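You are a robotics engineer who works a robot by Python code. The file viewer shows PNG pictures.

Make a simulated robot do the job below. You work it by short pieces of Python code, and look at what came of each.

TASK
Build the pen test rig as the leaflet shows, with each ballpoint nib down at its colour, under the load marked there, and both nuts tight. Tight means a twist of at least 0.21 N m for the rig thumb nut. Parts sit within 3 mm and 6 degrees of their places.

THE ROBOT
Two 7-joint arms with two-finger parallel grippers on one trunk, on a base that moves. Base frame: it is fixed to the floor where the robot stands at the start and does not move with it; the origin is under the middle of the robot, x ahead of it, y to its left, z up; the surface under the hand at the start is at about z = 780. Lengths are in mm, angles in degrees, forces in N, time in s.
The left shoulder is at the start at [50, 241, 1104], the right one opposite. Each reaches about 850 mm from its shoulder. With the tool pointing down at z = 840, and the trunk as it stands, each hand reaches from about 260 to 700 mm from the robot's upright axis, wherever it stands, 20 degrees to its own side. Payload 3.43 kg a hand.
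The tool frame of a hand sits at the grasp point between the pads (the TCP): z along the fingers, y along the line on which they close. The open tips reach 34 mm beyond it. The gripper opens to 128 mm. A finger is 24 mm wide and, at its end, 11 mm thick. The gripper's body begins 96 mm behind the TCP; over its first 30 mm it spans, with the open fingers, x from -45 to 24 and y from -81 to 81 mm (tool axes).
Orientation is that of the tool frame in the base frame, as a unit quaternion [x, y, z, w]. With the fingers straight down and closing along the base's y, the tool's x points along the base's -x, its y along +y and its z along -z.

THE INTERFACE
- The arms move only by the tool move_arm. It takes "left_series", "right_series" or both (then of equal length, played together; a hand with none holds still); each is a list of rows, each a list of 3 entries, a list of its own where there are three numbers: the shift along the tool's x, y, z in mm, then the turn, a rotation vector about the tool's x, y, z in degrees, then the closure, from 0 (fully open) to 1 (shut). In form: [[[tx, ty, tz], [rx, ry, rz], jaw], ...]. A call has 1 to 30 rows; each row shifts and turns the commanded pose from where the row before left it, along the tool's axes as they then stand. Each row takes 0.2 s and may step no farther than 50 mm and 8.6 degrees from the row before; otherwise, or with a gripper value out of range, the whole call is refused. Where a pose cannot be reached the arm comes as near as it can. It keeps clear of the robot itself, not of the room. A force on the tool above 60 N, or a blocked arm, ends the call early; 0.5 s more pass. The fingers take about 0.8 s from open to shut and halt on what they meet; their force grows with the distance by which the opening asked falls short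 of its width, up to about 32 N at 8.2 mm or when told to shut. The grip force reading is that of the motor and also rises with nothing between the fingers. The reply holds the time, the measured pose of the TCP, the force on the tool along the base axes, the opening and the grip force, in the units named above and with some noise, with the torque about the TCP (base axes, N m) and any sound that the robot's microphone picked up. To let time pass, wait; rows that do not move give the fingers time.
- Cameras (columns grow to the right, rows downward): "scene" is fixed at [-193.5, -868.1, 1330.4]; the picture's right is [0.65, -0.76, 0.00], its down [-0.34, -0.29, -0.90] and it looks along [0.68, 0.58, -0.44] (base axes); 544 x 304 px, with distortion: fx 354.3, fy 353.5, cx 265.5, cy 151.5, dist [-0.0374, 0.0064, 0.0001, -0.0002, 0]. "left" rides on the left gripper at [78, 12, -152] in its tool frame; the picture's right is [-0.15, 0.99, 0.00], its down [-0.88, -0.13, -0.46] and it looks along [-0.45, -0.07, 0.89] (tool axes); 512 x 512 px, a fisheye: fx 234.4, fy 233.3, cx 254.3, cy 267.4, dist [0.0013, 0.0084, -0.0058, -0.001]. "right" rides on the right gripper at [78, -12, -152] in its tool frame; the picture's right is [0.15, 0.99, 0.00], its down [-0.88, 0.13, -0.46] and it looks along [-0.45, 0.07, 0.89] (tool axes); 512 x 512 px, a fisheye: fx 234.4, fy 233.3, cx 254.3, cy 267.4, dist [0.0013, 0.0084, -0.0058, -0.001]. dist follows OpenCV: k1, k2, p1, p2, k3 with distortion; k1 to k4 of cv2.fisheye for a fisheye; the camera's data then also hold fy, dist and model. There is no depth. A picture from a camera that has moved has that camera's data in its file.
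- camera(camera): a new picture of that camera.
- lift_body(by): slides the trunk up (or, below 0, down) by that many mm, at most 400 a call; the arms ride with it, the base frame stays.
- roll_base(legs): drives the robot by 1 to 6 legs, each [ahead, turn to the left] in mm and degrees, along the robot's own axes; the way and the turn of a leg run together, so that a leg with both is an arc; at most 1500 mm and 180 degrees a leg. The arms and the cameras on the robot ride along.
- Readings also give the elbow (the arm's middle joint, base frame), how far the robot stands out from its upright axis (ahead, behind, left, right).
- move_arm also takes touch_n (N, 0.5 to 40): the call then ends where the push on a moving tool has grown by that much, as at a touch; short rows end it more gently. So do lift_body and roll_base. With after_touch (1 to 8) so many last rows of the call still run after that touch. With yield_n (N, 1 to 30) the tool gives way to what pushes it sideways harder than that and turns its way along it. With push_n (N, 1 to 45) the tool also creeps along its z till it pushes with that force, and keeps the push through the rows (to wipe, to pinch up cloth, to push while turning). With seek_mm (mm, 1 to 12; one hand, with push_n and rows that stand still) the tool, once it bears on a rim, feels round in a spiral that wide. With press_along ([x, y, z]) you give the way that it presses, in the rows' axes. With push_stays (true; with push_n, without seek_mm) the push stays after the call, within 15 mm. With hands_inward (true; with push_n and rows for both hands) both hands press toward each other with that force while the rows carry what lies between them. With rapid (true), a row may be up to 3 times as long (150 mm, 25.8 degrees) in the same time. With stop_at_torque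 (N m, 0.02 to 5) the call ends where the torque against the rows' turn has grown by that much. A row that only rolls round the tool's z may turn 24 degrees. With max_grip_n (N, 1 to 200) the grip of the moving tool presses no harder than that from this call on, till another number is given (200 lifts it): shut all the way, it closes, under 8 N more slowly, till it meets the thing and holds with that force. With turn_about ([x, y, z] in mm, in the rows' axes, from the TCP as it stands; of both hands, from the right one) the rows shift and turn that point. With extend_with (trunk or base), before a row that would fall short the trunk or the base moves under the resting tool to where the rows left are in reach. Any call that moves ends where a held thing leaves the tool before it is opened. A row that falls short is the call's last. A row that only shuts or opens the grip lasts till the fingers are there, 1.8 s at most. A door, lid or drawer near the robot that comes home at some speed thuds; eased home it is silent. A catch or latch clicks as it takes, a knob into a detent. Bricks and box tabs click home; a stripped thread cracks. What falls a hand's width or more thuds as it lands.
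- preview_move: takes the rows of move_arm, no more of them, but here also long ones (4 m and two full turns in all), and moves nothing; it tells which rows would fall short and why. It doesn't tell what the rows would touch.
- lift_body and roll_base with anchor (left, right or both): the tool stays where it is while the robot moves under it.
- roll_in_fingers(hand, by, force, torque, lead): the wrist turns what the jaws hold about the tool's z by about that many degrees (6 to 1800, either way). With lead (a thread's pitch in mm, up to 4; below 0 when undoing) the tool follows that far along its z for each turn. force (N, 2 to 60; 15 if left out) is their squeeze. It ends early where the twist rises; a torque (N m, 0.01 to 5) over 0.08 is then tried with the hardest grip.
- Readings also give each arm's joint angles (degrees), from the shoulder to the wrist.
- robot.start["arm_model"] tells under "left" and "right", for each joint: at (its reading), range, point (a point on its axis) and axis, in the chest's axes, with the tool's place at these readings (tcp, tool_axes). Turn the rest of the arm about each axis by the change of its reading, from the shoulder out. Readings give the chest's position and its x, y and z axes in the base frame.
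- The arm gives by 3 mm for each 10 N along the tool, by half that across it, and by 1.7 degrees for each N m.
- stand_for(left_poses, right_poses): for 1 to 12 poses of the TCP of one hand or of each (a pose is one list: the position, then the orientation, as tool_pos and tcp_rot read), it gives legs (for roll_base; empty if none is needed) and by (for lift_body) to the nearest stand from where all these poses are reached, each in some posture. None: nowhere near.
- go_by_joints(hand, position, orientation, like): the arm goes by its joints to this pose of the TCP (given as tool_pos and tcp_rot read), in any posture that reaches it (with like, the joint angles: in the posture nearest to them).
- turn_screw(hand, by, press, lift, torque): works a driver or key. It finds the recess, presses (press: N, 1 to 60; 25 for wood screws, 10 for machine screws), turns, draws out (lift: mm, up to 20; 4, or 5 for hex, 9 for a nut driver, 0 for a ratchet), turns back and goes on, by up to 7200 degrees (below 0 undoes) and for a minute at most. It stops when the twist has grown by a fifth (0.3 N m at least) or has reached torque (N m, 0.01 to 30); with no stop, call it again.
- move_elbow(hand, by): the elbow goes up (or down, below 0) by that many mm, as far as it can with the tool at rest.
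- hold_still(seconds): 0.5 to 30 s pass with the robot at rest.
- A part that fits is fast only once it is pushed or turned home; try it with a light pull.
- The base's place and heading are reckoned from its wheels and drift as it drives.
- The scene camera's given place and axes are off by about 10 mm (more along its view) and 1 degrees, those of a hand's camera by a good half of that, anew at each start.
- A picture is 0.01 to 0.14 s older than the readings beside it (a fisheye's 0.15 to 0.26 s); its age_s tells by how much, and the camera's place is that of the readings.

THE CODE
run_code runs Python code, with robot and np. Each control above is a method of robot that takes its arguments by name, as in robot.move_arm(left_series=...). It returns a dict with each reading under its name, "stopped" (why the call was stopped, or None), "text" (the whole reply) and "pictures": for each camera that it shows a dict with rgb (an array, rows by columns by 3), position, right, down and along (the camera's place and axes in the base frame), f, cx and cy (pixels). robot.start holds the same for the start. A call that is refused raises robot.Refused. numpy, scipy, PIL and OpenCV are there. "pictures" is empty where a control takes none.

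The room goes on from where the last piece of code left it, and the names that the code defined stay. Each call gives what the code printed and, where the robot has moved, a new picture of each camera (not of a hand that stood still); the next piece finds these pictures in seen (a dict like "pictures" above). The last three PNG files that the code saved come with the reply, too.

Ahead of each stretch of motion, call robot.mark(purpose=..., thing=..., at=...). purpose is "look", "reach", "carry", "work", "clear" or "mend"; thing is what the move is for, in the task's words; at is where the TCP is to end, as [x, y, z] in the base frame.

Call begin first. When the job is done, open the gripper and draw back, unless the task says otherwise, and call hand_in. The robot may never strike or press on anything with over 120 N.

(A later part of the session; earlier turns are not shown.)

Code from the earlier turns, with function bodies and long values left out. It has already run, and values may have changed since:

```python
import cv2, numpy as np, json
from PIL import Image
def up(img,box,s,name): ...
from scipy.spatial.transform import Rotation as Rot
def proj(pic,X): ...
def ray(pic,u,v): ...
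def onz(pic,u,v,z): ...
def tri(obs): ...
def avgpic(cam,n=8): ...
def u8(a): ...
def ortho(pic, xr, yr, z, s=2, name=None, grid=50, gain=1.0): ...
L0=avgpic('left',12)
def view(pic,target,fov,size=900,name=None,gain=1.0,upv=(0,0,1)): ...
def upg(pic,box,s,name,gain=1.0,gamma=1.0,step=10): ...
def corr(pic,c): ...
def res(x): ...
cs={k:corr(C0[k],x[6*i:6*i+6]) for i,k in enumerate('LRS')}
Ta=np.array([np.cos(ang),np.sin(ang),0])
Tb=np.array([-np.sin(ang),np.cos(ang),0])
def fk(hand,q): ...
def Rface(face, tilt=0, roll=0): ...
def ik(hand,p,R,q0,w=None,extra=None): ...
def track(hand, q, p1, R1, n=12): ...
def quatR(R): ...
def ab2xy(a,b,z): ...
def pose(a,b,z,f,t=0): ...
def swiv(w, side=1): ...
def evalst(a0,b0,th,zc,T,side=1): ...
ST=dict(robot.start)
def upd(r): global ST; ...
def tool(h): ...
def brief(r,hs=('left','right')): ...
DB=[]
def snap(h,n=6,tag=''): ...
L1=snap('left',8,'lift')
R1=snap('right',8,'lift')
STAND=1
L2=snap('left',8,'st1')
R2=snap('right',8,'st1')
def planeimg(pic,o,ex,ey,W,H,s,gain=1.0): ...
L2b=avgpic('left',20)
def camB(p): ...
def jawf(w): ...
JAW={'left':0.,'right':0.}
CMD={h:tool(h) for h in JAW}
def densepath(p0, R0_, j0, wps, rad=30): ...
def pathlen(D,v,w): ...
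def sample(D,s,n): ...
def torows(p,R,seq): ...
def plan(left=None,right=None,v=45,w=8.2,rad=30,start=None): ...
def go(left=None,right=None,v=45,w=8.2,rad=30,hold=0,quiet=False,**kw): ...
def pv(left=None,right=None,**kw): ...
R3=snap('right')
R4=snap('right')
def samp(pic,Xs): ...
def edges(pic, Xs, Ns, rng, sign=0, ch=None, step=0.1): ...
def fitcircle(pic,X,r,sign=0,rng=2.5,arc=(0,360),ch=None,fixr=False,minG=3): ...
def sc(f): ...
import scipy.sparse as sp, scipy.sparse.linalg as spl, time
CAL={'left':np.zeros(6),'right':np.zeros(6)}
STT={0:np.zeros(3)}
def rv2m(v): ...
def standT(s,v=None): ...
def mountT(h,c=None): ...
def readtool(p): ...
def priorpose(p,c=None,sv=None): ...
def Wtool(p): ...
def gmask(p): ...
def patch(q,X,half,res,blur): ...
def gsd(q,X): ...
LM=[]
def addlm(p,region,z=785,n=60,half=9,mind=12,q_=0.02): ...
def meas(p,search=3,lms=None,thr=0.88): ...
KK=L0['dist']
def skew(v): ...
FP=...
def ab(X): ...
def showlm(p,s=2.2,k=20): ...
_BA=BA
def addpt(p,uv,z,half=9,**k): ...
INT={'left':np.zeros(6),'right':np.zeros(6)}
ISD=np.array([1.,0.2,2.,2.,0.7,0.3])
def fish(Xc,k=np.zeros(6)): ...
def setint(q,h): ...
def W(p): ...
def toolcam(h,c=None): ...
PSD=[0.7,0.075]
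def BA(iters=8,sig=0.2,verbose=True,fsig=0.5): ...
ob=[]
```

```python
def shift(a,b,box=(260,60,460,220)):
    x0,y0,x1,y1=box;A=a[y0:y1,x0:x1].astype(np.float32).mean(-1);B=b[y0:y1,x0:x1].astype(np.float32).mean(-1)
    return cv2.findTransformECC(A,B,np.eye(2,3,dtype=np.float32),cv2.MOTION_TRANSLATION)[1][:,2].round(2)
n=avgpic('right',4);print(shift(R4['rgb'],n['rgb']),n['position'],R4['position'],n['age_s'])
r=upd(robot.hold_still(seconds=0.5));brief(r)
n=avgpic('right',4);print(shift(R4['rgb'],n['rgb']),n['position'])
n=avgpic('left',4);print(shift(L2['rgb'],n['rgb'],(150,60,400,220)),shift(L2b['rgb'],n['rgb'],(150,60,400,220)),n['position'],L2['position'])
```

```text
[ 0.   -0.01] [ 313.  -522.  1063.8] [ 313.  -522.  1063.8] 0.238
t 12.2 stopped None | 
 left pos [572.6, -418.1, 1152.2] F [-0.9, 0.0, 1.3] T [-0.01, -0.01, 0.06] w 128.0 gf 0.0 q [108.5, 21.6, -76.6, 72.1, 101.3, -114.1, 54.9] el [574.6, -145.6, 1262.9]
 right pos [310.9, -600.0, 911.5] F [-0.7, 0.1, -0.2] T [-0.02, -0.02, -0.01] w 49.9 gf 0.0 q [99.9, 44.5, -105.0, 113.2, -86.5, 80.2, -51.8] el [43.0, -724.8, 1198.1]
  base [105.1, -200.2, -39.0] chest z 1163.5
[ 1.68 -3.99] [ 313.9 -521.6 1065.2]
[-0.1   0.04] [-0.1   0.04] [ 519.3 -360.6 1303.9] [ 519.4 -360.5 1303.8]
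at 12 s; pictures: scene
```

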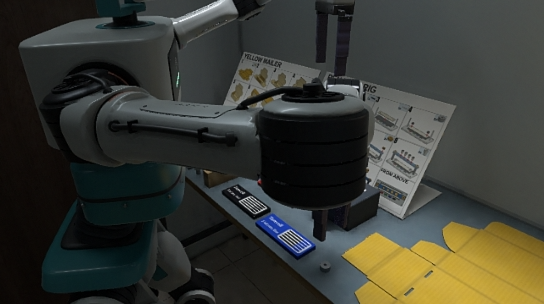

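```python
R3['loose']=12;R4['loose']=12;L1['loose']=3;R1['loose']=3
R5=snap('right',8)
def look(h,n=6,tag='',ba=True,search=5,verbose=False):
    upd(robot.hold_still(seconds=0.5));out=[]
    for hh in ([h] if isinstance(h,str) else h):
        p=snap(hh,n,tag);out.append(p)
        if ba: meas(p,search)
    if ba:
        BA(7,verbose=False)
        for p in out: k=meas(p,2);print('pic',p['id'],'landmarks',k,end='; ')
        BA(3,verbose=verbose)
        for p in out: print('pose-prior',(p['pose'][0]-priorpose(p)[0]).round(2),np.degrees(Rot.from_matrix(p['pose'][1]@priorpose(p)[1].T).as_rotvec()).round(2))
    return out[0] if isinstance(h,str) else out
BA(10,verbose=False);meas(R5,8);BA(8,verbose=False)
for p in DB: meas(p,3)
BA(8)
for p in DB: print(p['id'],p['hand'],(p['pose'][0]-priorpose(p)[0]).round(2),np.degrees(Rot.from_matrix(p['pose'][1]@priorpose(p)[1].T).as_rotvec()).round(2))
print(np.array([np.r_[ab(l['X']),len(l['obs']),l.get('e',0)] for l in LM[-7:]]).round(1))
ob=[]
for p in (R2,R3,R4,R5):
    q=W(p);f=fitcircle(q,[306,-599,790],10.5,-1,4);g=fitcircle(q,f['X'],2.5,1,2);print(sc(f),'|',sc(g));ob.append((q,*f['uv']))
print(tri(ob),Wtool(R5)[0])
```

```text
obs 490 lms 131 med err 0.073 >0.6: 13 prior rms [0.93 0.94 3.83 0.04 0.07 0.81]
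left [-6.11 -0.56  5.11 -0.07  0.22  0.11] sd [0.65 0.82 1.5  0.23 0.24 0.14] cam in tool [  77.08    5.39 -147.2 ] finger res [-0.2  0.3  0.2 -0.4]
   lens [ 0.1  -0.1   0.42  0.59 -0.03 -0.02] sd [0.51 0.12 1.03 0.97 0.38 0.23]
right [-0.46 -0.75 -1.22  0.06 -0.14  0.09] sd [0.47 0.59 1.12 0.19 0.2  0.12] cam in tool [  78.84  -12.63 -153.15] finger res [-0.  -0.2  0.6 -0.1 -0.6 -0.2  0.4  0.6]
   lens [-0.15 -0.07 -0.06  0.31  0.05  0.04] sd [0.34 0.09 0.86 0.92 0.27 0.2 ]
{0: array([0., 0., 0.]), 1: array([ 0.48,  3.73, -0.47])} n per pic [57 67 56 66 44 41 55 54 50]
0 left [-0.04 -0.12  0.37] [-0.01 -0.01 -0.03]
1 right [-0.11  0.12  0.1 ] [-0.03  0.03  0.02]
2 left [-0.02 -0.32 -0.16] [0.03 0.01 0.02]
3 right [ 1.39  0.33 -0.2 ] [0.   0.11 0.08]
4 left [ 0.05 -0.03 -0.18] [ 0.01 -0.    0.04]
5 right [ 0.03 -0.76 -0.04] [-0.04  0.01 -0.07]
6 right [-1.57 -1.33  8.03] [0.09 0.05 1.61]
7 right [-1.79  2.2   8.2 ] [-0.06 -0.18  1.81]
8 right [-0.06  0.79 -0.31] [-0.02 -0.04 -0.  ]
[[ 457.1 -532.4  781.3    5.     0.1]
 [ 575.9 -532.9  781.2    4.     0.1]
 [ 400.1 -612.1  781.2    5.     0.1]
 [ 444.9 -610.9  780.6    4.     0.1]
 [ 588.1 -616.9  779.4    4.     0. ]
 [ 618.9 -613.1  782.     1.     0. ]
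 [ 404.7 -533.7  789.5    3.     0. ]]
X [ 303.1  -597.76  790.  ] d 22.06 rms 0.17 n 72 | X [ 302.45 -597.32  790.  ] d 5.45 rms 0.14 n 72
X [ 303.31 -597.5   790.  ] d 21.30 rms 0.18 n 60 | X [ 302.8  -597.41  790.  ] d 5.44 rms 0.15 n 72
X [ 302.91 -597.31  790.  ] d 21.40 rms 0.10 n 72 | X [ 302.7  -597.54  790.  ] d 6.14 rms 0.09 n 72
X [ 302.83 -597.27  790.  ] d 21.33 rms 0.11 n 72 | X [ 303.03 -597.65  790.  ] d 6.19 rms 0.13 n 72
(array([ 303.05716683, -597.6246561 ,  789.25979528]), [array([ 0.1, -0.1]), array([-0.1, -0.1]), array([0.1, 0.1]), array([0.2, 0.1])]) [ 306.7719044  -598.17392493  911.85457105]
at 12 s; pictures: none, as the robot has not moved
```

```python
ISD=np.array([.02,.01,.05,.05,.01,.01]);BA(6)
OFF={h:np.zeros(3) for h in JAW};OFR={h:np.eye(3) for h in JAW}
def sync(p):
    # offset between where the tool really is (by sight) and the commanded pose
    h=p['hand'];Rs,ts=standT(STAND);t,R=Wtool(p)
    OFF[h]=Rs.T@(t-ts)-CMD[h][0];OFR[h]=Rs.T@R@CMD[h][1].T
    print('sync',h,'tool ab',ab(t).round(2),'off',OFF[h].round(2),np.degrees(Rot.from_matrix(OFR[h]).as_rotvec()).round(2))
def wp(h,X,R=None,w=None):
    Rs,ts=standT(STAND)
    return (Rs.T@(np.array(X,float)-ts)-OFF[h],None if R is None else OFR[h].T@Rs.T@R,None if w is None else jawf(w))
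def here(h):
    Rs,ts=standT(STAND);return Rs@(CMD[h][0]+OFF[h])+ts,Rs@OFR[h]@CMD[h][1]
def grip(h,w=0,n=None,**kw):
    if n is not None: kw['max_grip_n']=n
    r=upd(robot.move_arm(**{h+'_series':[[[0,0,0],[0,0,0],jawf(w)]]},**kw));JAW[h]=jawf(w);brief(r,(h,));return r
sync(R5)
go(right=[wp('right',[302.9,-597.4,850],Rface(-100.3),40),wp('right',[302.9,-597.4,816.5],None,36)],v=35)
R6=look('right');sync(R6)
print(sc(fitcircle(W(R6),[303,-597.4,789.7],10.6,-1,2)))
upg(R6,(200,200,320,300),8,'a.png',gamma=0.7);
```

```text
obs 490 lms 131 med err 0.078 >0.6: 11 prior rms [0.87 0.89 3.83 0.05 0.08 0.81]
left [-6.17 -0.79  5.48  0.03  0.14  0.12] sd [0.57 0.56 0.78 0.14 0.12 0.12] cam in tool [  77.12    5.33 -146.77] finger res [-0.2  0.3  0.1 -0.3]
   lens [ 0. -0.  0.  0. -0. -0.] sd [0.02 0.01 0.05 0.05 0.01 0.01]
right [-0.37 -0.94 -1.82  0.08 -0.15  0.08] sd [0.44 0.41 0.72 0.09 0.1  0.12] cam in tool [  79.3   -12.61 -153.59] finger res [ 0.1 -0.2  0.5 -0.1 -0.7 -0.2  0.4  0.6]
   lens [-0. -0. -0.  0. -0. -0.] sd [0.02 0.01 0.05 0.05 0.01 0.01]
{0: array([0., 0., 0.]), 1: array([ 0.29,  3.35, -0.41])} n per pic [57 67 56 66 44 41 55 54 50]
sync right tool ab [ 409.53 -533.65  911.83] off [ 1.49 -0.43  1.83] [-0.02  0.28  0.14]
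right err [-0.78 -1.84  1.13] [-0.1   0.2   0.05] rows 4
t 13.9 stopped None | 
 right pos [304.6, -600.0, 815.8] F [0.7, 0.3, -0.6] T [-0.03, 0.0, -0.01] w 36.0 gf 0.1 q [90.0, 43.1, -111.4, 110.8, -98.0, 70.1, -50.1] el [51.5, -722.1, 1156.3]
 right joints allow a turn about the tool's z of: [220.0, -120.0] base [105.1, -200.2, -39.0] chest z 1163.3
pic 9 landmarks 18; pose-prior [-0.08  0.31  0.39] [ 0.04 -0.    0.01]
sync right tool ab [ 403.4  -535.46  816.37] off [-0.07 -1.55  1.7 ] [-0.1   0.22  0.23]
none
at 15 s; pictures: scene, right, a.png
```

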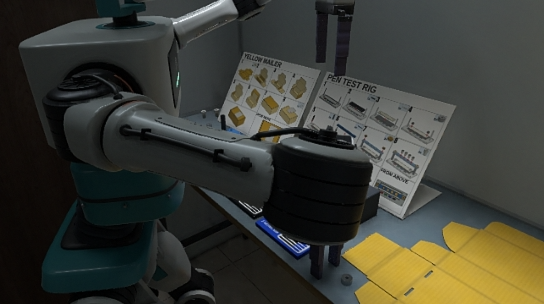

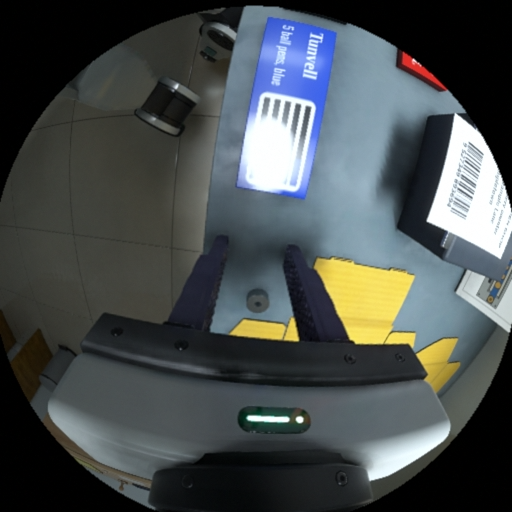

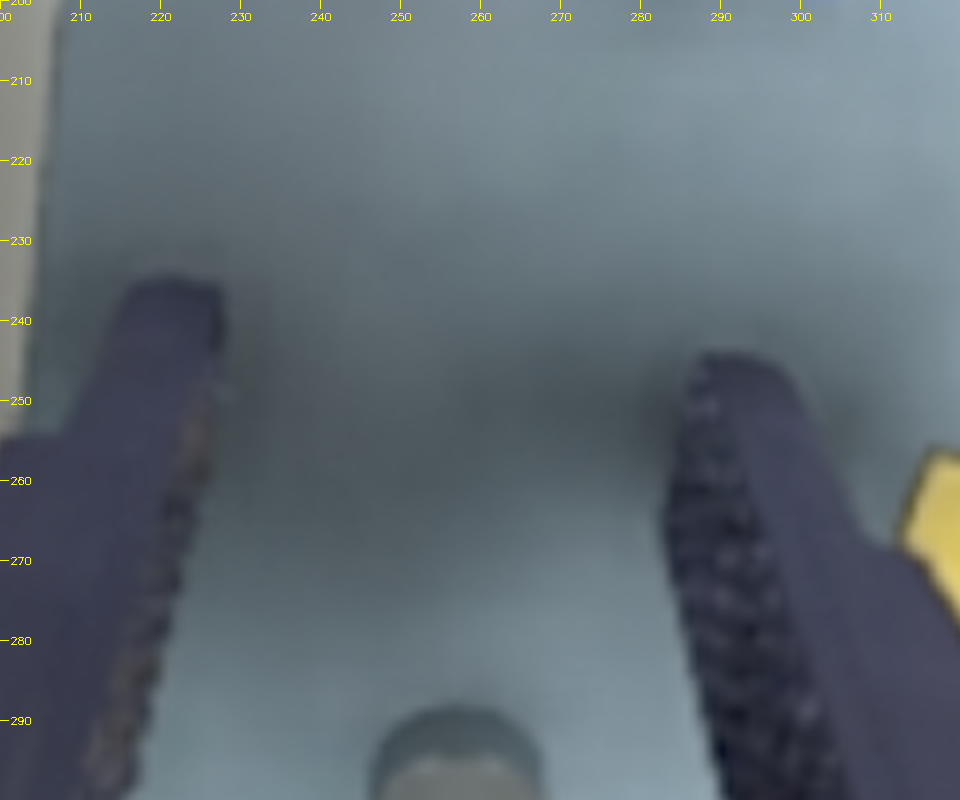

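```python
print(r['text'])
n=avgpic('right',6);S1=avgpic('scene',8)
a=upg(R5,(180,200,340,340),4,None,gamma=0.6);b=upg(n,(180,200,340,340),4,None,gamma=0.6)
Image.fromarray(np.hstack([a,b])).save('a.png')
upg(S1,(270,210,400,304),8,'b.png',gamma=0.6)
print(onz(W(R6),258,302,789.7), ab(onz(W(R6),258,302,789.7)), onz(cs['S'],347,278.5,790),ST['right_grip_width'])
print(ST['text'])
```

```text
time: 12.2
left_tool_pos: [572.6, -418.1, 1152.2]
left_tcp_rot: [0.335, 0.942, 0.0, 0.0]
left_wrist_force: [-0.9, 0.0, 1.3]
left_mean force: [-0.17, -0.33, -0.16]
left_wrist_torque: [-0.01, -0.01, 0.06]
left_grip_width: 128.0
left_gripper_force: 0.0
left_joint angles: [108.5, 21.6, -76.6, 72.1, 101.3, -114.1, 54.9]
left_elbow: [574.6, -145.6, 1262.9]
right_tool_pos: [310.9, -600.0, 911.5]
right_tcp_rot: [0.765, 0.644, -0.003, -0.002]
right_wrist_force: [-0.7, 0.1, -0.2]
right_mean force: [-0.08, -0.16, 0.06]
right_wrist_torque: [-0.02, -0.02, -0.01]
right_grip_width: 49.9
right_gripper_force: 0.0
right_joint angles: [99.9, 44.5, -105.0, 113.2, -86.5, 80.2, -51.8]
right_elbow: [43.0, -724.8, 1198.1]
trunk travel left (down, up): [-336.0, 65.0]
robot x, y, heading: [105.1, -200.2, -39.0]
stands out: [549.0, 280.0, 407.0, 510.0]
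chest position: [104.8, -199.6, 1163.5]
chest axes: [[0.7763, -0.6304, 0.0], [0.6304, 0.7763, 0.0], [0.0, 0.0, 1.0]]
[ 301.31413973 -647.57250689  789.7       ] [ 412.24587248 -583.26126488  789.7       ] [ 295.35249632 -657.21275374  790.        ] 50.6
time: 14.4
left_tool_pos: [572.6, -418.1, 1152.2]
left_tcp_rot: [0.335, 0.942, 0.0, 0.0]
left_wrist_force: [-0.7, 0.6, 0.3]
left_mean force: [0.05, -0.33, -0.13]
left_wrist_torque: [0.02, 0.0, -0.01]
left_grip_width: 128.0
left_gripper_force: 0.1
left_joint angles: [108.5, 21.6, -76.6, 72.0, 101.3, -114.1, 54.9]
left_elbow: [574.6, -145.6, 1262.9]
right_tool_pos: [304.6, -600.0, 815.9]
right_tcp_rot: [0.765, 0.645, -0.001, 0.001]
right_wrist_force: [0.5, 0.0, 0.0]
right_mean force: [0.45, -0.2, -0.15]
right_wrist_torque: [0.03, 0.05, -0.02]
right_grip_width: 50.6
right_gripper_force: 0.2
right_joint angles: [90.0, 43.1, -111.4, 110.8, -98.0, 70.2, -50.1]
right_elbow: [51.5, -722.1, 1156.3]
trunk travel left (down, up): [-336.0, 65.0]
robot x, y, heading: [105.1, -200.2, -39.0]
stands out: [549.0, 280.0, 407.0, 507.0]
chest position: [104.8, -199.6, 1163.3]
chest axes: [[0.7763, -0.6304, 0.0], [0.6304, 0.7763, 0.0], [0.0, 0.0, 1.0]]
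at 15 s; pictures: a.png, b.png
```

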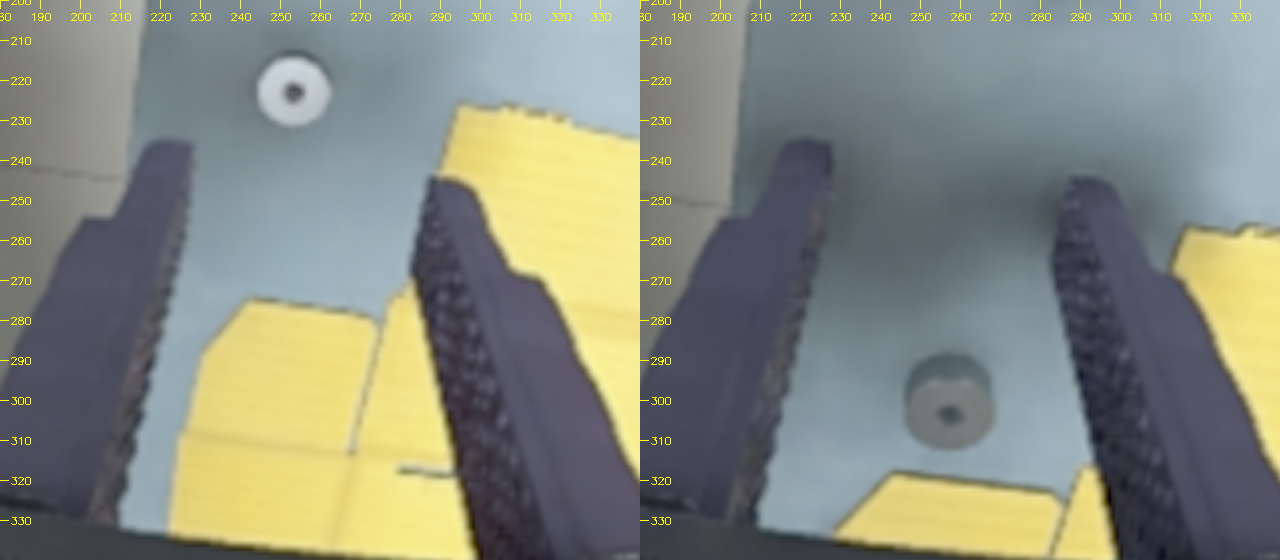

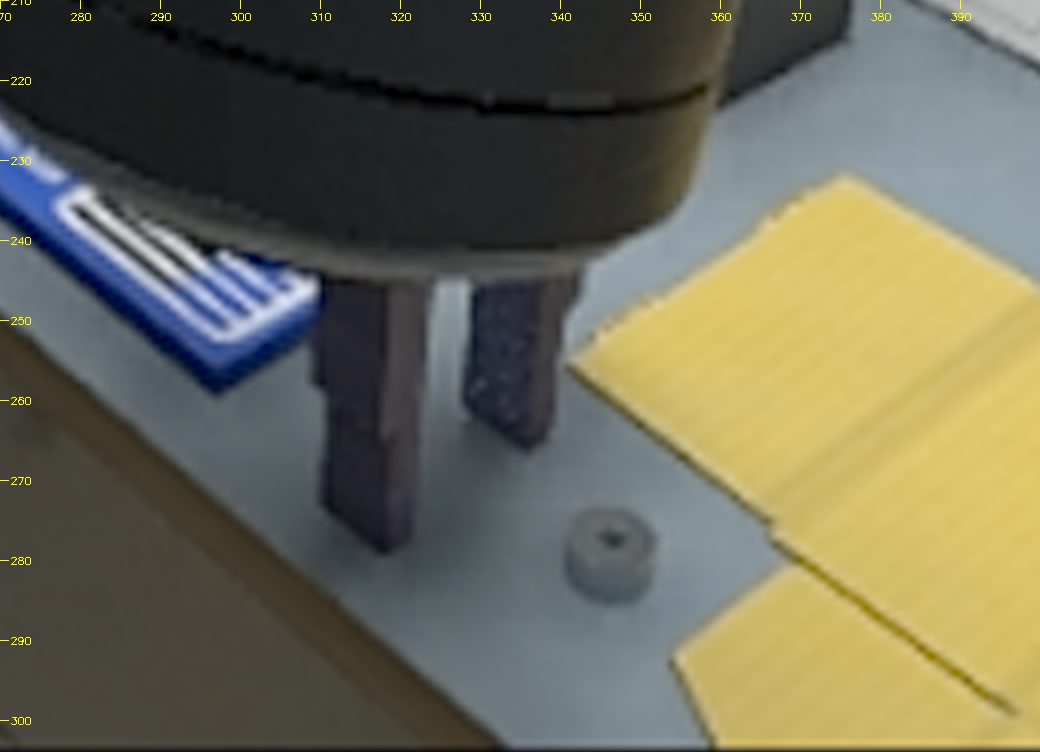

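```python
R7=look('right');print(ST['right_grip_width'])
q=W(R7);X_=onz(q,257.5,303.3,789.7)
f=fitcircle(q,X_,10.6,0,2,arc=(170,350));g=fitcircle(q,X_,2.8,1,1.5);print(sc(f),'|',sc(g))
def overlay(p,circles=(),lines=(),box=None,s=8,name='a.png',gamma=0.7,q=None):
    q=q or W(p)
    an=np.radians(np.arange(0,360,10.));Cs=[np.array(X)+r_*np.stack([np.cos(an),np.sin(an),0*an],1) for X,r_ in circles]+[np.linspace(a,b,15) for a,b in lines]
    uvs=[proj(q,c) for c in Cs]
    if box is None:
        al=np.concatenate(uvs);c=((al.min(0)+al.max(0))/2).astype(int);hw=int(max((al.max(0)-al.min(0)).max()/2+15,500/s));box=(c[0]-hw,c[1]-hw,c[0]+hw,c[1]+hw)
    im=upg(p,box,s,None,gamma=gamma);col=[(255,0,0),(0,255,0),(0,200,255),(255,0,255),(255,160,0),(255,255,0)]
    for i,uv in enumerate(uvs):
        for u in uv: cv2.circle(im,tuple(np.round((u-box[:2])*s).astype(int)),1,col[i%6],-1)
    if name: Image.fromarray(im).save(name)
    return im
overlay(R7,[(f['X'],f['r']),(g['X'],g['r']),(f['X']-[0,0,9.7],f['r'])],s=12);sync(R7)
```

```text
pic 10 landmarks 17; pose-prior [-0.04  0.22  0.25] [ 0.02 -0.    0.01]
35.4
X [ 300.52 -649.71  789.7 ] d 21.42 rms 0.07 n 36 | X [ 300.94 -649.55  789.7 ] d 5.56 rms 0.13 n 72
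sync right tool ab [ 403.47 -535.5   816.26] off [-0.02 -1.69  1.59] [-0.12  0.22  0.22]
at 15 s; pictures: scene, a.png
```

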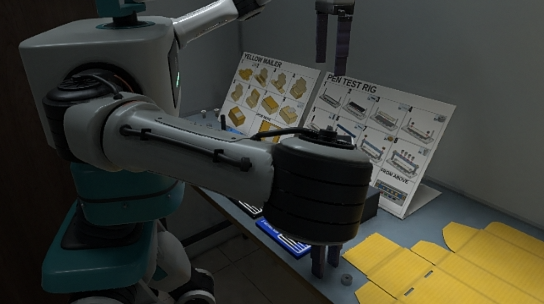

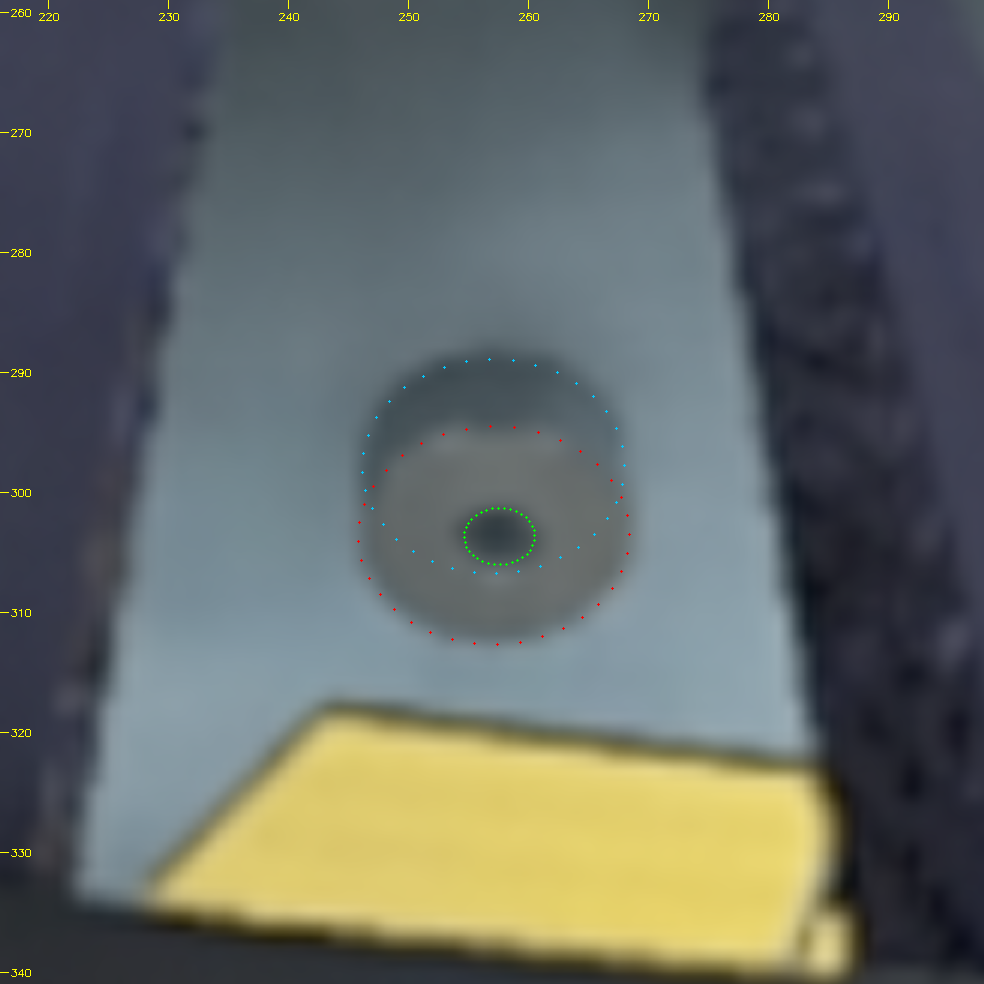

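```python
def densepath(p0,R0_,j0,wps,rad=30):
    # wps: list of (pos,R or None,jaw or None); corners are rounded; the jaw takes a leg's value as the leg begins
    Ps=[np.array(p0,float)];Rs=[R0_];Js=[j0]
    for w in wps:
        Ps.append(np.array(w[0],float));Rs.append(Rs[-1] if len(w)<2 or w[1] is None else w[1]);Js.append(Js[-1] if len(w)<3 or w[2] is None else w[2])
    def at(i,t):
        return Ps[i]+(Ps[i+1]-Ps[i])*t,Rot.from_rotvec(Rot.from_matrix(Rs[i+1]@Rs[i].T).as_rotvec()*t).as_matrix()@Rs[i],Js[i+1]
    n=len(Ps)-1;Ls=[max(np.linalg.norm(Ps[i+1]-Ps[i]),1e-6) for i in range(n)]
    cut=[0]+[min(rad,Ls[i]*.45,Ls[i+1]*.45) for i in range(n-1)]+[0];D=[]
    for i in range(n):
        t0,t1=cut[i]/Ls[i],1-cut[i+1]/Ls[i]
        for t in np.linspace(t0,t1,60): D.append(at(i,t))
        if i<n-1:
            A=at(i,t1);t2=cut[i+1]/Ls[i+1];B=at(i+1,t2)
            for s in np.linspace(0,1,22)[1:-1]:
                o=at(i,t1+(1-t1)*2*s) if s<.5 else at(i+1,t2*(2*s-1))
                D.append(((1-s)**2*A[0]+2*s*(1-s)*Ps[i+1]+s*s*B[0],o[1],o[2]))
    return D
def pathlen(D,v,w):
    return np.r_[0,np.cumsum([max(np.linalg.norm(b[0]-a[0])/v,np.degrees(Rot.from_matrix(b[1]@a[1].T).magnitude())/w,1e-9) for a,b in zip(D[:-1],D[1:])])]
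def sample(D,s,n):
    wt=np.ones(n)
    if n>=3: wt[0]=.6;wt[-1]=.45
    if n>=5: wt[-2]=.8
    u=np.cumsum(wt)/wt.sum()*s[-1];out=[]
    for x in u:
        i=int(np.clip(np.searchsorted(s,x)-1,0,len(D)-2));t=np.clip((x-s[i])/(s[i+1]-s[i]),0,1);a,b=D[i],D[i+1]
        out.append((a[0]+(b[0]-a[0])*t,Rot.from_rotvec(Rot.from_matrix(b[1]@a[1].T).as_rotvec()*t).as_matrix()@a[1],b[2]))
    return out
RG=np.array([300.6,-649.7,816.5])
robot.mark(purpose='mend',thing='clamp ring, which has shifted on the bench',at=list(RG))
go(right=[wp('right',RG+22*Tb+[0,0,3]),wp('right',RG)],v=18,rad=10)
grip('right',0,12)
R8=look('right');sync(R8)
def intool(p,X): t,R=Wtool(p);return R.T@(np.array(X)-t)
q=W(R8);g=fitcircle(q,[RG[0],RG[1],789.7],2.8,1,2);f=fitcircle(q,g['X'],10.7,0,1.5,arc=[(35,125),(215,305)],fixr=True);print(sc(g),'|',sc(f),intool(R8,g['X']),intool(R8,f['X']))
overlay(R8,[(f['X'],f['r']),(g['X'],g['r']),(f['X']-[0,0,9.7],f['r'])],s=12);
```

```text
right err [-0.52 -3.35  0.79] [-0.19  0.13  0.21] rows 5
t 16.6 stopped None | 
 right pos [304.6, -652.2, 815.7] F [-0.9, 0.1, -0.5] T [-0.02, 0.02, 0.04] w 35.4 gf 0.0 q [90.0, 46.6, -110.8, 104.1, -95.4, 69.9, -60.7] el [33.1, -726.8, 1156.0]
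 right joints allow a turn about the tool's z of: [230.0, -110.0] base [105.1, -200.2, -39.0] chest z 1163.3
t 18.5 stopped None | 
 right pos [304.6, -652.3, 815.7] F [-0.3, -0.7, 0.0] T [0.02, -0.02, 0.0] w 21.0 gf 9.3 q [90.0, 46.6, -110.8, 104.1, -95.4, 69.9, -60.7] el [33.1, -726.8, 1156.0]
 right joints allow a turn about the tool's z of: [230.0, -110.0] base [105.1, -200.2, -39.0] chest z 1163.3
pic 11 landmarks 10; pose-prior [0.78 0.85 0.1 ] [ 0.06 -0.04 -0.09]
sync right tool ab [ 411.74 -586.72  816.05] off [-0.32 -2.65  1.14] [-0.08  0.13  0.06]
X [ 300.13 -650.05  789.7 ] d 6.19 rms 0.15 n 72 | X [ 300.56 -649.95  789.7 ] d 21.40 rms 0.13 n 36 [ 0.82539357 -0.29211766 26.34456691] [ 1.0086339   0.10916554 26.3455766 ]
at 19 s; pictures: scene, right, a.png
```

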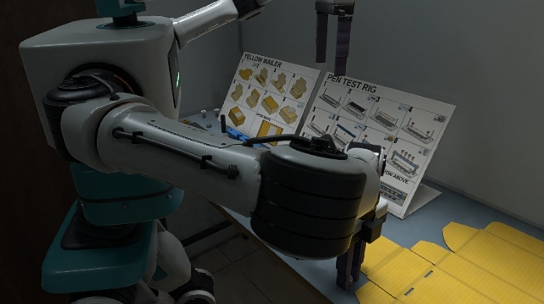

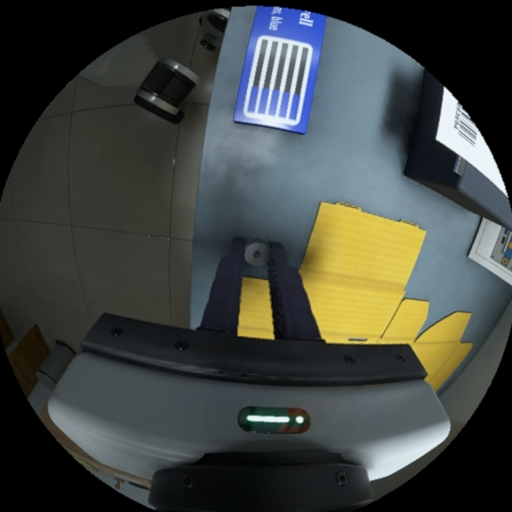

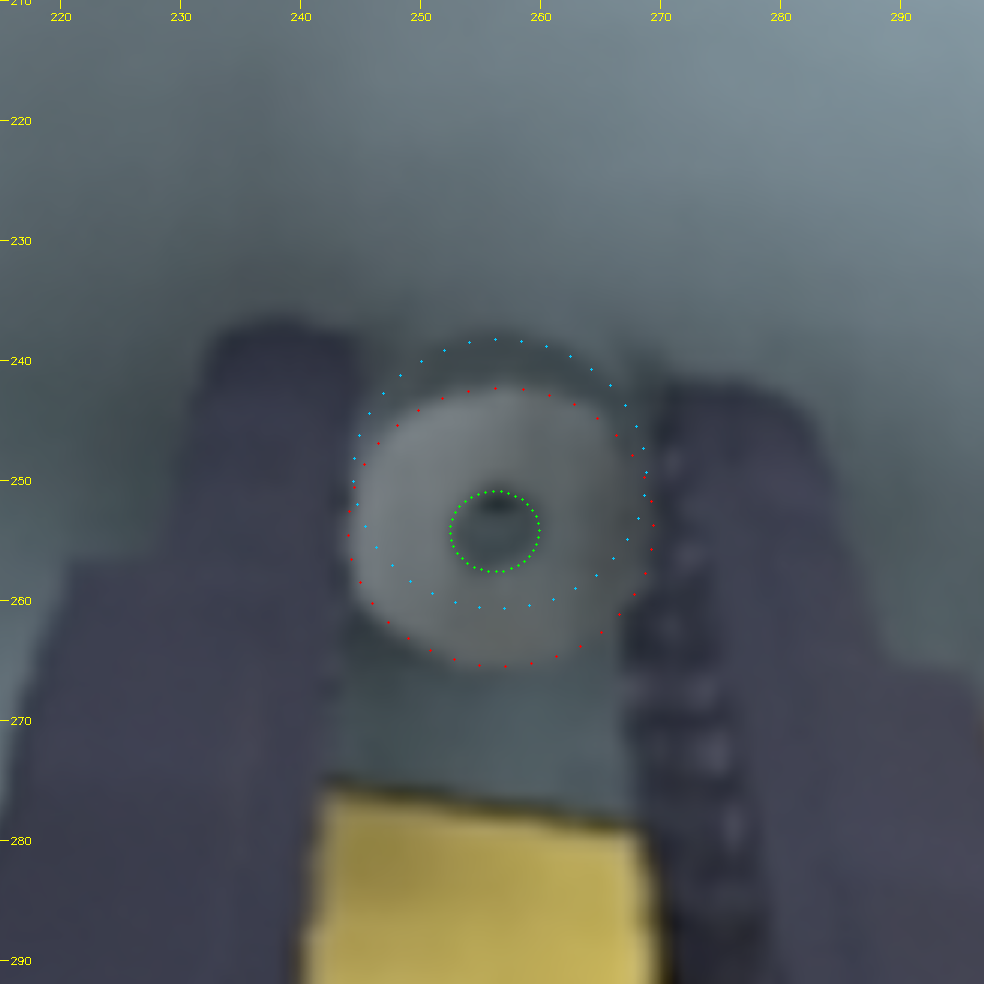

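```python
HELD={'right':dict(top=np.array([1.0,0.0,26.35]))}
def robo(x,y,z):
    bx,by,th=ST['robot x, y, heading'];return np.array([bx,by,0])+rv2m([0,0,np.radians(th)])@np.array([x,y,z],float)
def roll(legs,**kw):
    global STAND
    b0=ST['robot x, y, heading'];r=upd(robot.roll_base(legs=legs,**kw));b1=ST['robot x, y, heading']
    Rz=rv2m([0,0,np.radians(b1[2]-b0[2])])
    for h in CMD: CMD[h]=(Rz@(CMD[h][0]-[b0[0],b0[1],0])+[b1[0],b1[1],0],Rz@CMD[h][1]);OFF[h]=Rz@OFF[h];OFR[h]=Rz@OFR[h]@Rz.T
    STAND=max(STT)+1;standT(STAND);brief(r);return r
robot.mark(purpose='carry',thing='clamp ring',at=[570,-400,1000])
go(right=[(CMD['right'][0]+[0,0,70],),(robo(420,-265,1000),Rface(-39-85))])
roll([[0,48]])
CMD['left']=tool('left')
L3,R9=look(['left','right'],8,'st2',search=14,verbose=True);sync(L3);sync(R9)
```

```text
right err [-0.73 -0.44  3.1 ] [ 0.09  0.31 -0.21] rows 6
t 20.6 stopped None | 
 right pos [264.0, -670.9, 1003.1] F [1.0, -0.3, 0.4] T [-0.03, -0.01, -0.01] w 21.0 gf 9.7 q [110.9, 56.9, -102.1, 110.6, -77.4, 91.5, -42.2] el [-30.7, -721.0, 1226.3]
 right joints allow a turn about the tool's z of: [220.0, -130.0] base [105.1, -200.2, -39.0] chest z 1165.6
t 23.2 stopped None | 
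 left pos [579.4, -0.4, 1151.0] F [0.2, -0.2, 0.2] T [0.01, 0.03, -0.02] w 128.0 gf 0.1 q [108.3, 21.7, -76.6, 72.2, 101.2, -114.0, 55.0] el [376.2, 185.6, 1261.9]
 right pos [560.4, -398.2, 1003.1] F [-0.5, 0.6, -1.0] T [-0.01, 0.03, -0.02] w 21.0 gf 9.0 q [110.8, 57.2, -101.9, 110.9, -77.6, 91.3, -42.4] el [402.0, -652.4, 1225.4]
  base [106.1, -196.2, 8.6] chest z 1165.6
pic 12 landmarks 50; pic 13 landmarks 37; obs 622 lms 131 med err 0.084 >0.6: 16 prior rms [0.75 0.72 3.02 0.06 0.06 0.65]
left [-6.36 -0.93  5.1  -0.03  0.18  0.12] sd [0.5  0.49 0.75 0.11 0.1  0.1 ] cam in tool [  77.45    5.18 -147.04] finger res [-0.3  0.3  0.3 -0.4]
   lens [-0. -0.  0.  0.  0.  0.] sd [0.02 0.01 0.05 0.05 0.01 0.01]
right [-0.4  -1.18 -1.99  0.03 -0.15  0.11] sd [0.36 0.34 0.67 0.07 0.08 0.1 ] cam in tool [  79.58  -12.68 -153.64] finger res [ 0.1 -0.   0.5 -0.1 -0.7 -0.1  0.4  0.7]
   lens [-0. -0. -0.  0.  0. -0.] sd [0.02 0.01 0.05 0.05 0.01 0.01]
{0: array([-0., -0., -0.]), 1: array([ 0.31,  2.87, -0.43]), 2: array([ 0.52,  2.69, -0.51])} n per pic [56 66 44 41 55 54 50 18 17 10 50 37]
pose-prior [ 0.01 -0.47  0.41] [-0.03 -0.01  0.04]
pose-prior [-0.01  0.47 -0.59] [-0.03 -0.04 -0.05]
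sync left tool ab [ 571.94  101.73 1151.44] off [1.02 0.74 0.44] [-0.01  0.03 -0.01]
sync right tool ab [ 620.35 -292.97 1001.78] off [ 0.02 -1.43  1.78] [ 0.08 -0.15  0.09]
at 24 s; pictures: scene, right, left
```

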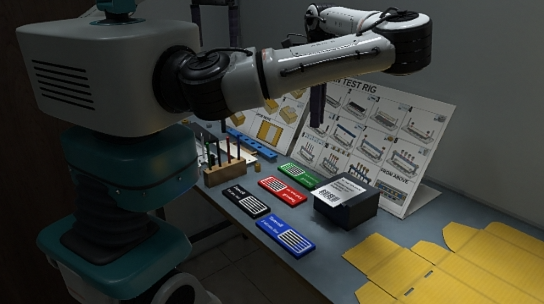

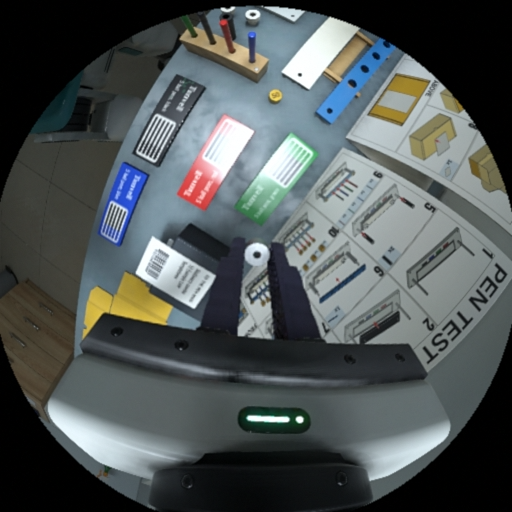

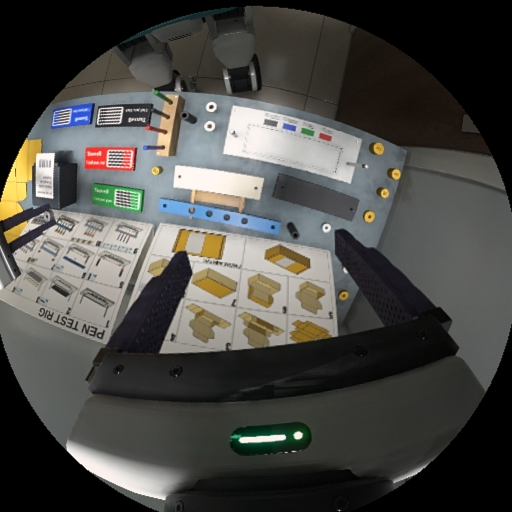

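```python
def A(a,b,z): return a*Ta+b*Tb+np.array([0,0,float(z)])
def RF(f,t=0): return Rface(f-10.3,t)
def elb(h='left'):
    Rs,ts=standT(STAND);print('elbow ab',ab(Rs@np.array(ST[h+'_elbow'])+ts).round())
robot.mark(purpose='reach',thing='dark plate (step 2)',at=list(A(558,245,816)))
pv(left=[wp('left',A(555,190,1020),RF(55),100),wp('left',A(558,243,900),RF(86),72),wp('left',A(558,243,816))])
go(left=[wp('left',A(555,195,1010),RF(60),100)]);elb()
L4=look('left',search=8);sync(L4)
go(left=[wp('left',A(558,243,900),RF(86),72)]);elb()
L5=look('left',search=6,verbose=True);sync(L5)
def orthoT(p,ar,br,z,s=4,name=None,grid=20,gamma=1.0,gain=1.0,q=None):
    q=q or W(p);A_,B_=np.meshgrid(ar[1]-np.arange(int((ar[1]-ar[0])*s))/s,br[1]-np.arange(int((br[1]-br[0])*s))/s,indexing='ij')
    uv=proj(q,A_[...,None]*Ta+B_[...,None]*Tb+[0,0,z]).astype(np.float32)
    o=u8(255*np.clip(gain*cv2.remap(p['rgb'].astype(np.float32),uv[...,0],uv[...,1],cv2.INTER_CUBIC)/255,0,1)**gamma)
    if grid:
        for a in np.arange(np.ceil(ar[0]/grid)*grid,ar[1],grid):
            r_=int(round((ar[1]-a)*s));cv2.putText(o,str(int(a)),(2,r_+4),0,0.4,(255,255,0),1)
            for b in np.arange(np.ceil(br[0]/grid)*grid,br[1],grid): cv2.drawMarker(o,(int(round((br[1]-b)*s)),r_),(255,0,255),cv2.MARKER_CROSS,5,1)
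        for b in np.arange(np.ceil(br[0]/grid)*grid,br[1],grid): cv2.putText(o,str(int(b)),(int(round((br[1]-b)*s))-12,12),0,0.4,(255,255,0),1)
    if name: Image.fromarray(o).save(name)
    return o
orthoT(L4,(370,700),(0,460),788,3.2,'a.png');orthoT(L5,(370,700),(0,460),788,3.2,'b.png');
```

```text
every row is in reach
left err [0.64 2.31 0.04] [-0.01  0.03  0.09] rows 7
t 25.7 stopped None | 
 left pos [579.2, 96.7, 1009.6] F [-0.6, -0.2, -0.8] T [-0.02, 0.03, -0.03] w 100.3 gf 0.0 q [103.8, 39.5, -96.3, 86.1, 100.4, -93.4, 87.9] el [331.3, 265.2, 1221.5]
 left joints allow a turn about the tool's z of: [260.0, -80.0] base [106.1, -196.2, 8.6] chest z 1167.7
elbow ab [ 281.  320. 1222.]
pic 14 landmarks 39; pose-prior [-0.24 -0.48 -0.3 ] [-0.07  0.03 -0.04]
sync left tool ab [ 555.11  195.41 1010.05] off [1.06 1.41 0.49] [ 0.01  0.07 -0.05]
left err [ 1.03  1.4  -1.41] [0.03 0.23 0.05] rows 5
t 27.6 stopped None | 
 left pos [590.5, 142.2, 898.1] F [0.5, -0.9, 0.7] T [-0.01, -0.01, 0.0] w 71.9 gf 0.0 q [95.2, 42.5, -103.0, 82.5, 95.2, -81.2, 106.8] el [323.4, 276.1, 1179.5]
 left joints allow a turn about the tool's z of: [270.0, -60.0] base [106.1, -196.2, 8.6] chest z 1162.7
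elbow ab [ 272.  330. 1179.]
pic 15 landmarks 22; obs 683 lms 131 med err 0.094 >0.6: 22 prior rms [0.71 0.76 2.82 0.06 0.06 0.61]
left [-6.89 -0.77  4.55  0.03  0.32  0.12] sd [0.44 0.42 0.68 0.09 0.08 0.08] cam in tool [  77.63    4.68 -147.6 ] finger res [-0.5  0.4  0.5 -0.3]
   lens [-0.   -0.    0.    0.01 -0.   -0.  ] sd [0.02 0.01 0.05 0.05 0.01 0.01]
right [-0.53 -1.17 -2.29  0.05 -0.1   0.09] sd [0.35 0.33 0.64 0.07 0.08 0.08] cam in tool [  79.68  -12.83 -153.9 ] finger res [ 0.2  0.   0.3  0.  -0.7 -0.1  0.4  0.8]
   lens [-0. -0. -0.  0.  0.  0.] sd [0.02 0.01 0.05 0.05 0.01 0.01]
{0: array([-0., -0., -0.]), 1: array([ 0.55,  3.07, -0.45]), 2: array([ 0.61,  2.43, -0.53])} n per pic [44 41 55 54 50 18 17 10 50 37 39 22]
pose-prior [-0.01 -0.85 -0.45] [-0.07  0.02  0.04]
sync left tool ab [558.43 241.99 898.52] off [ 1.33  0.51 -0.99] [-0.03  0.1  -0.06]
at 28 s; pictures: scene, left, a.png, b.png
```

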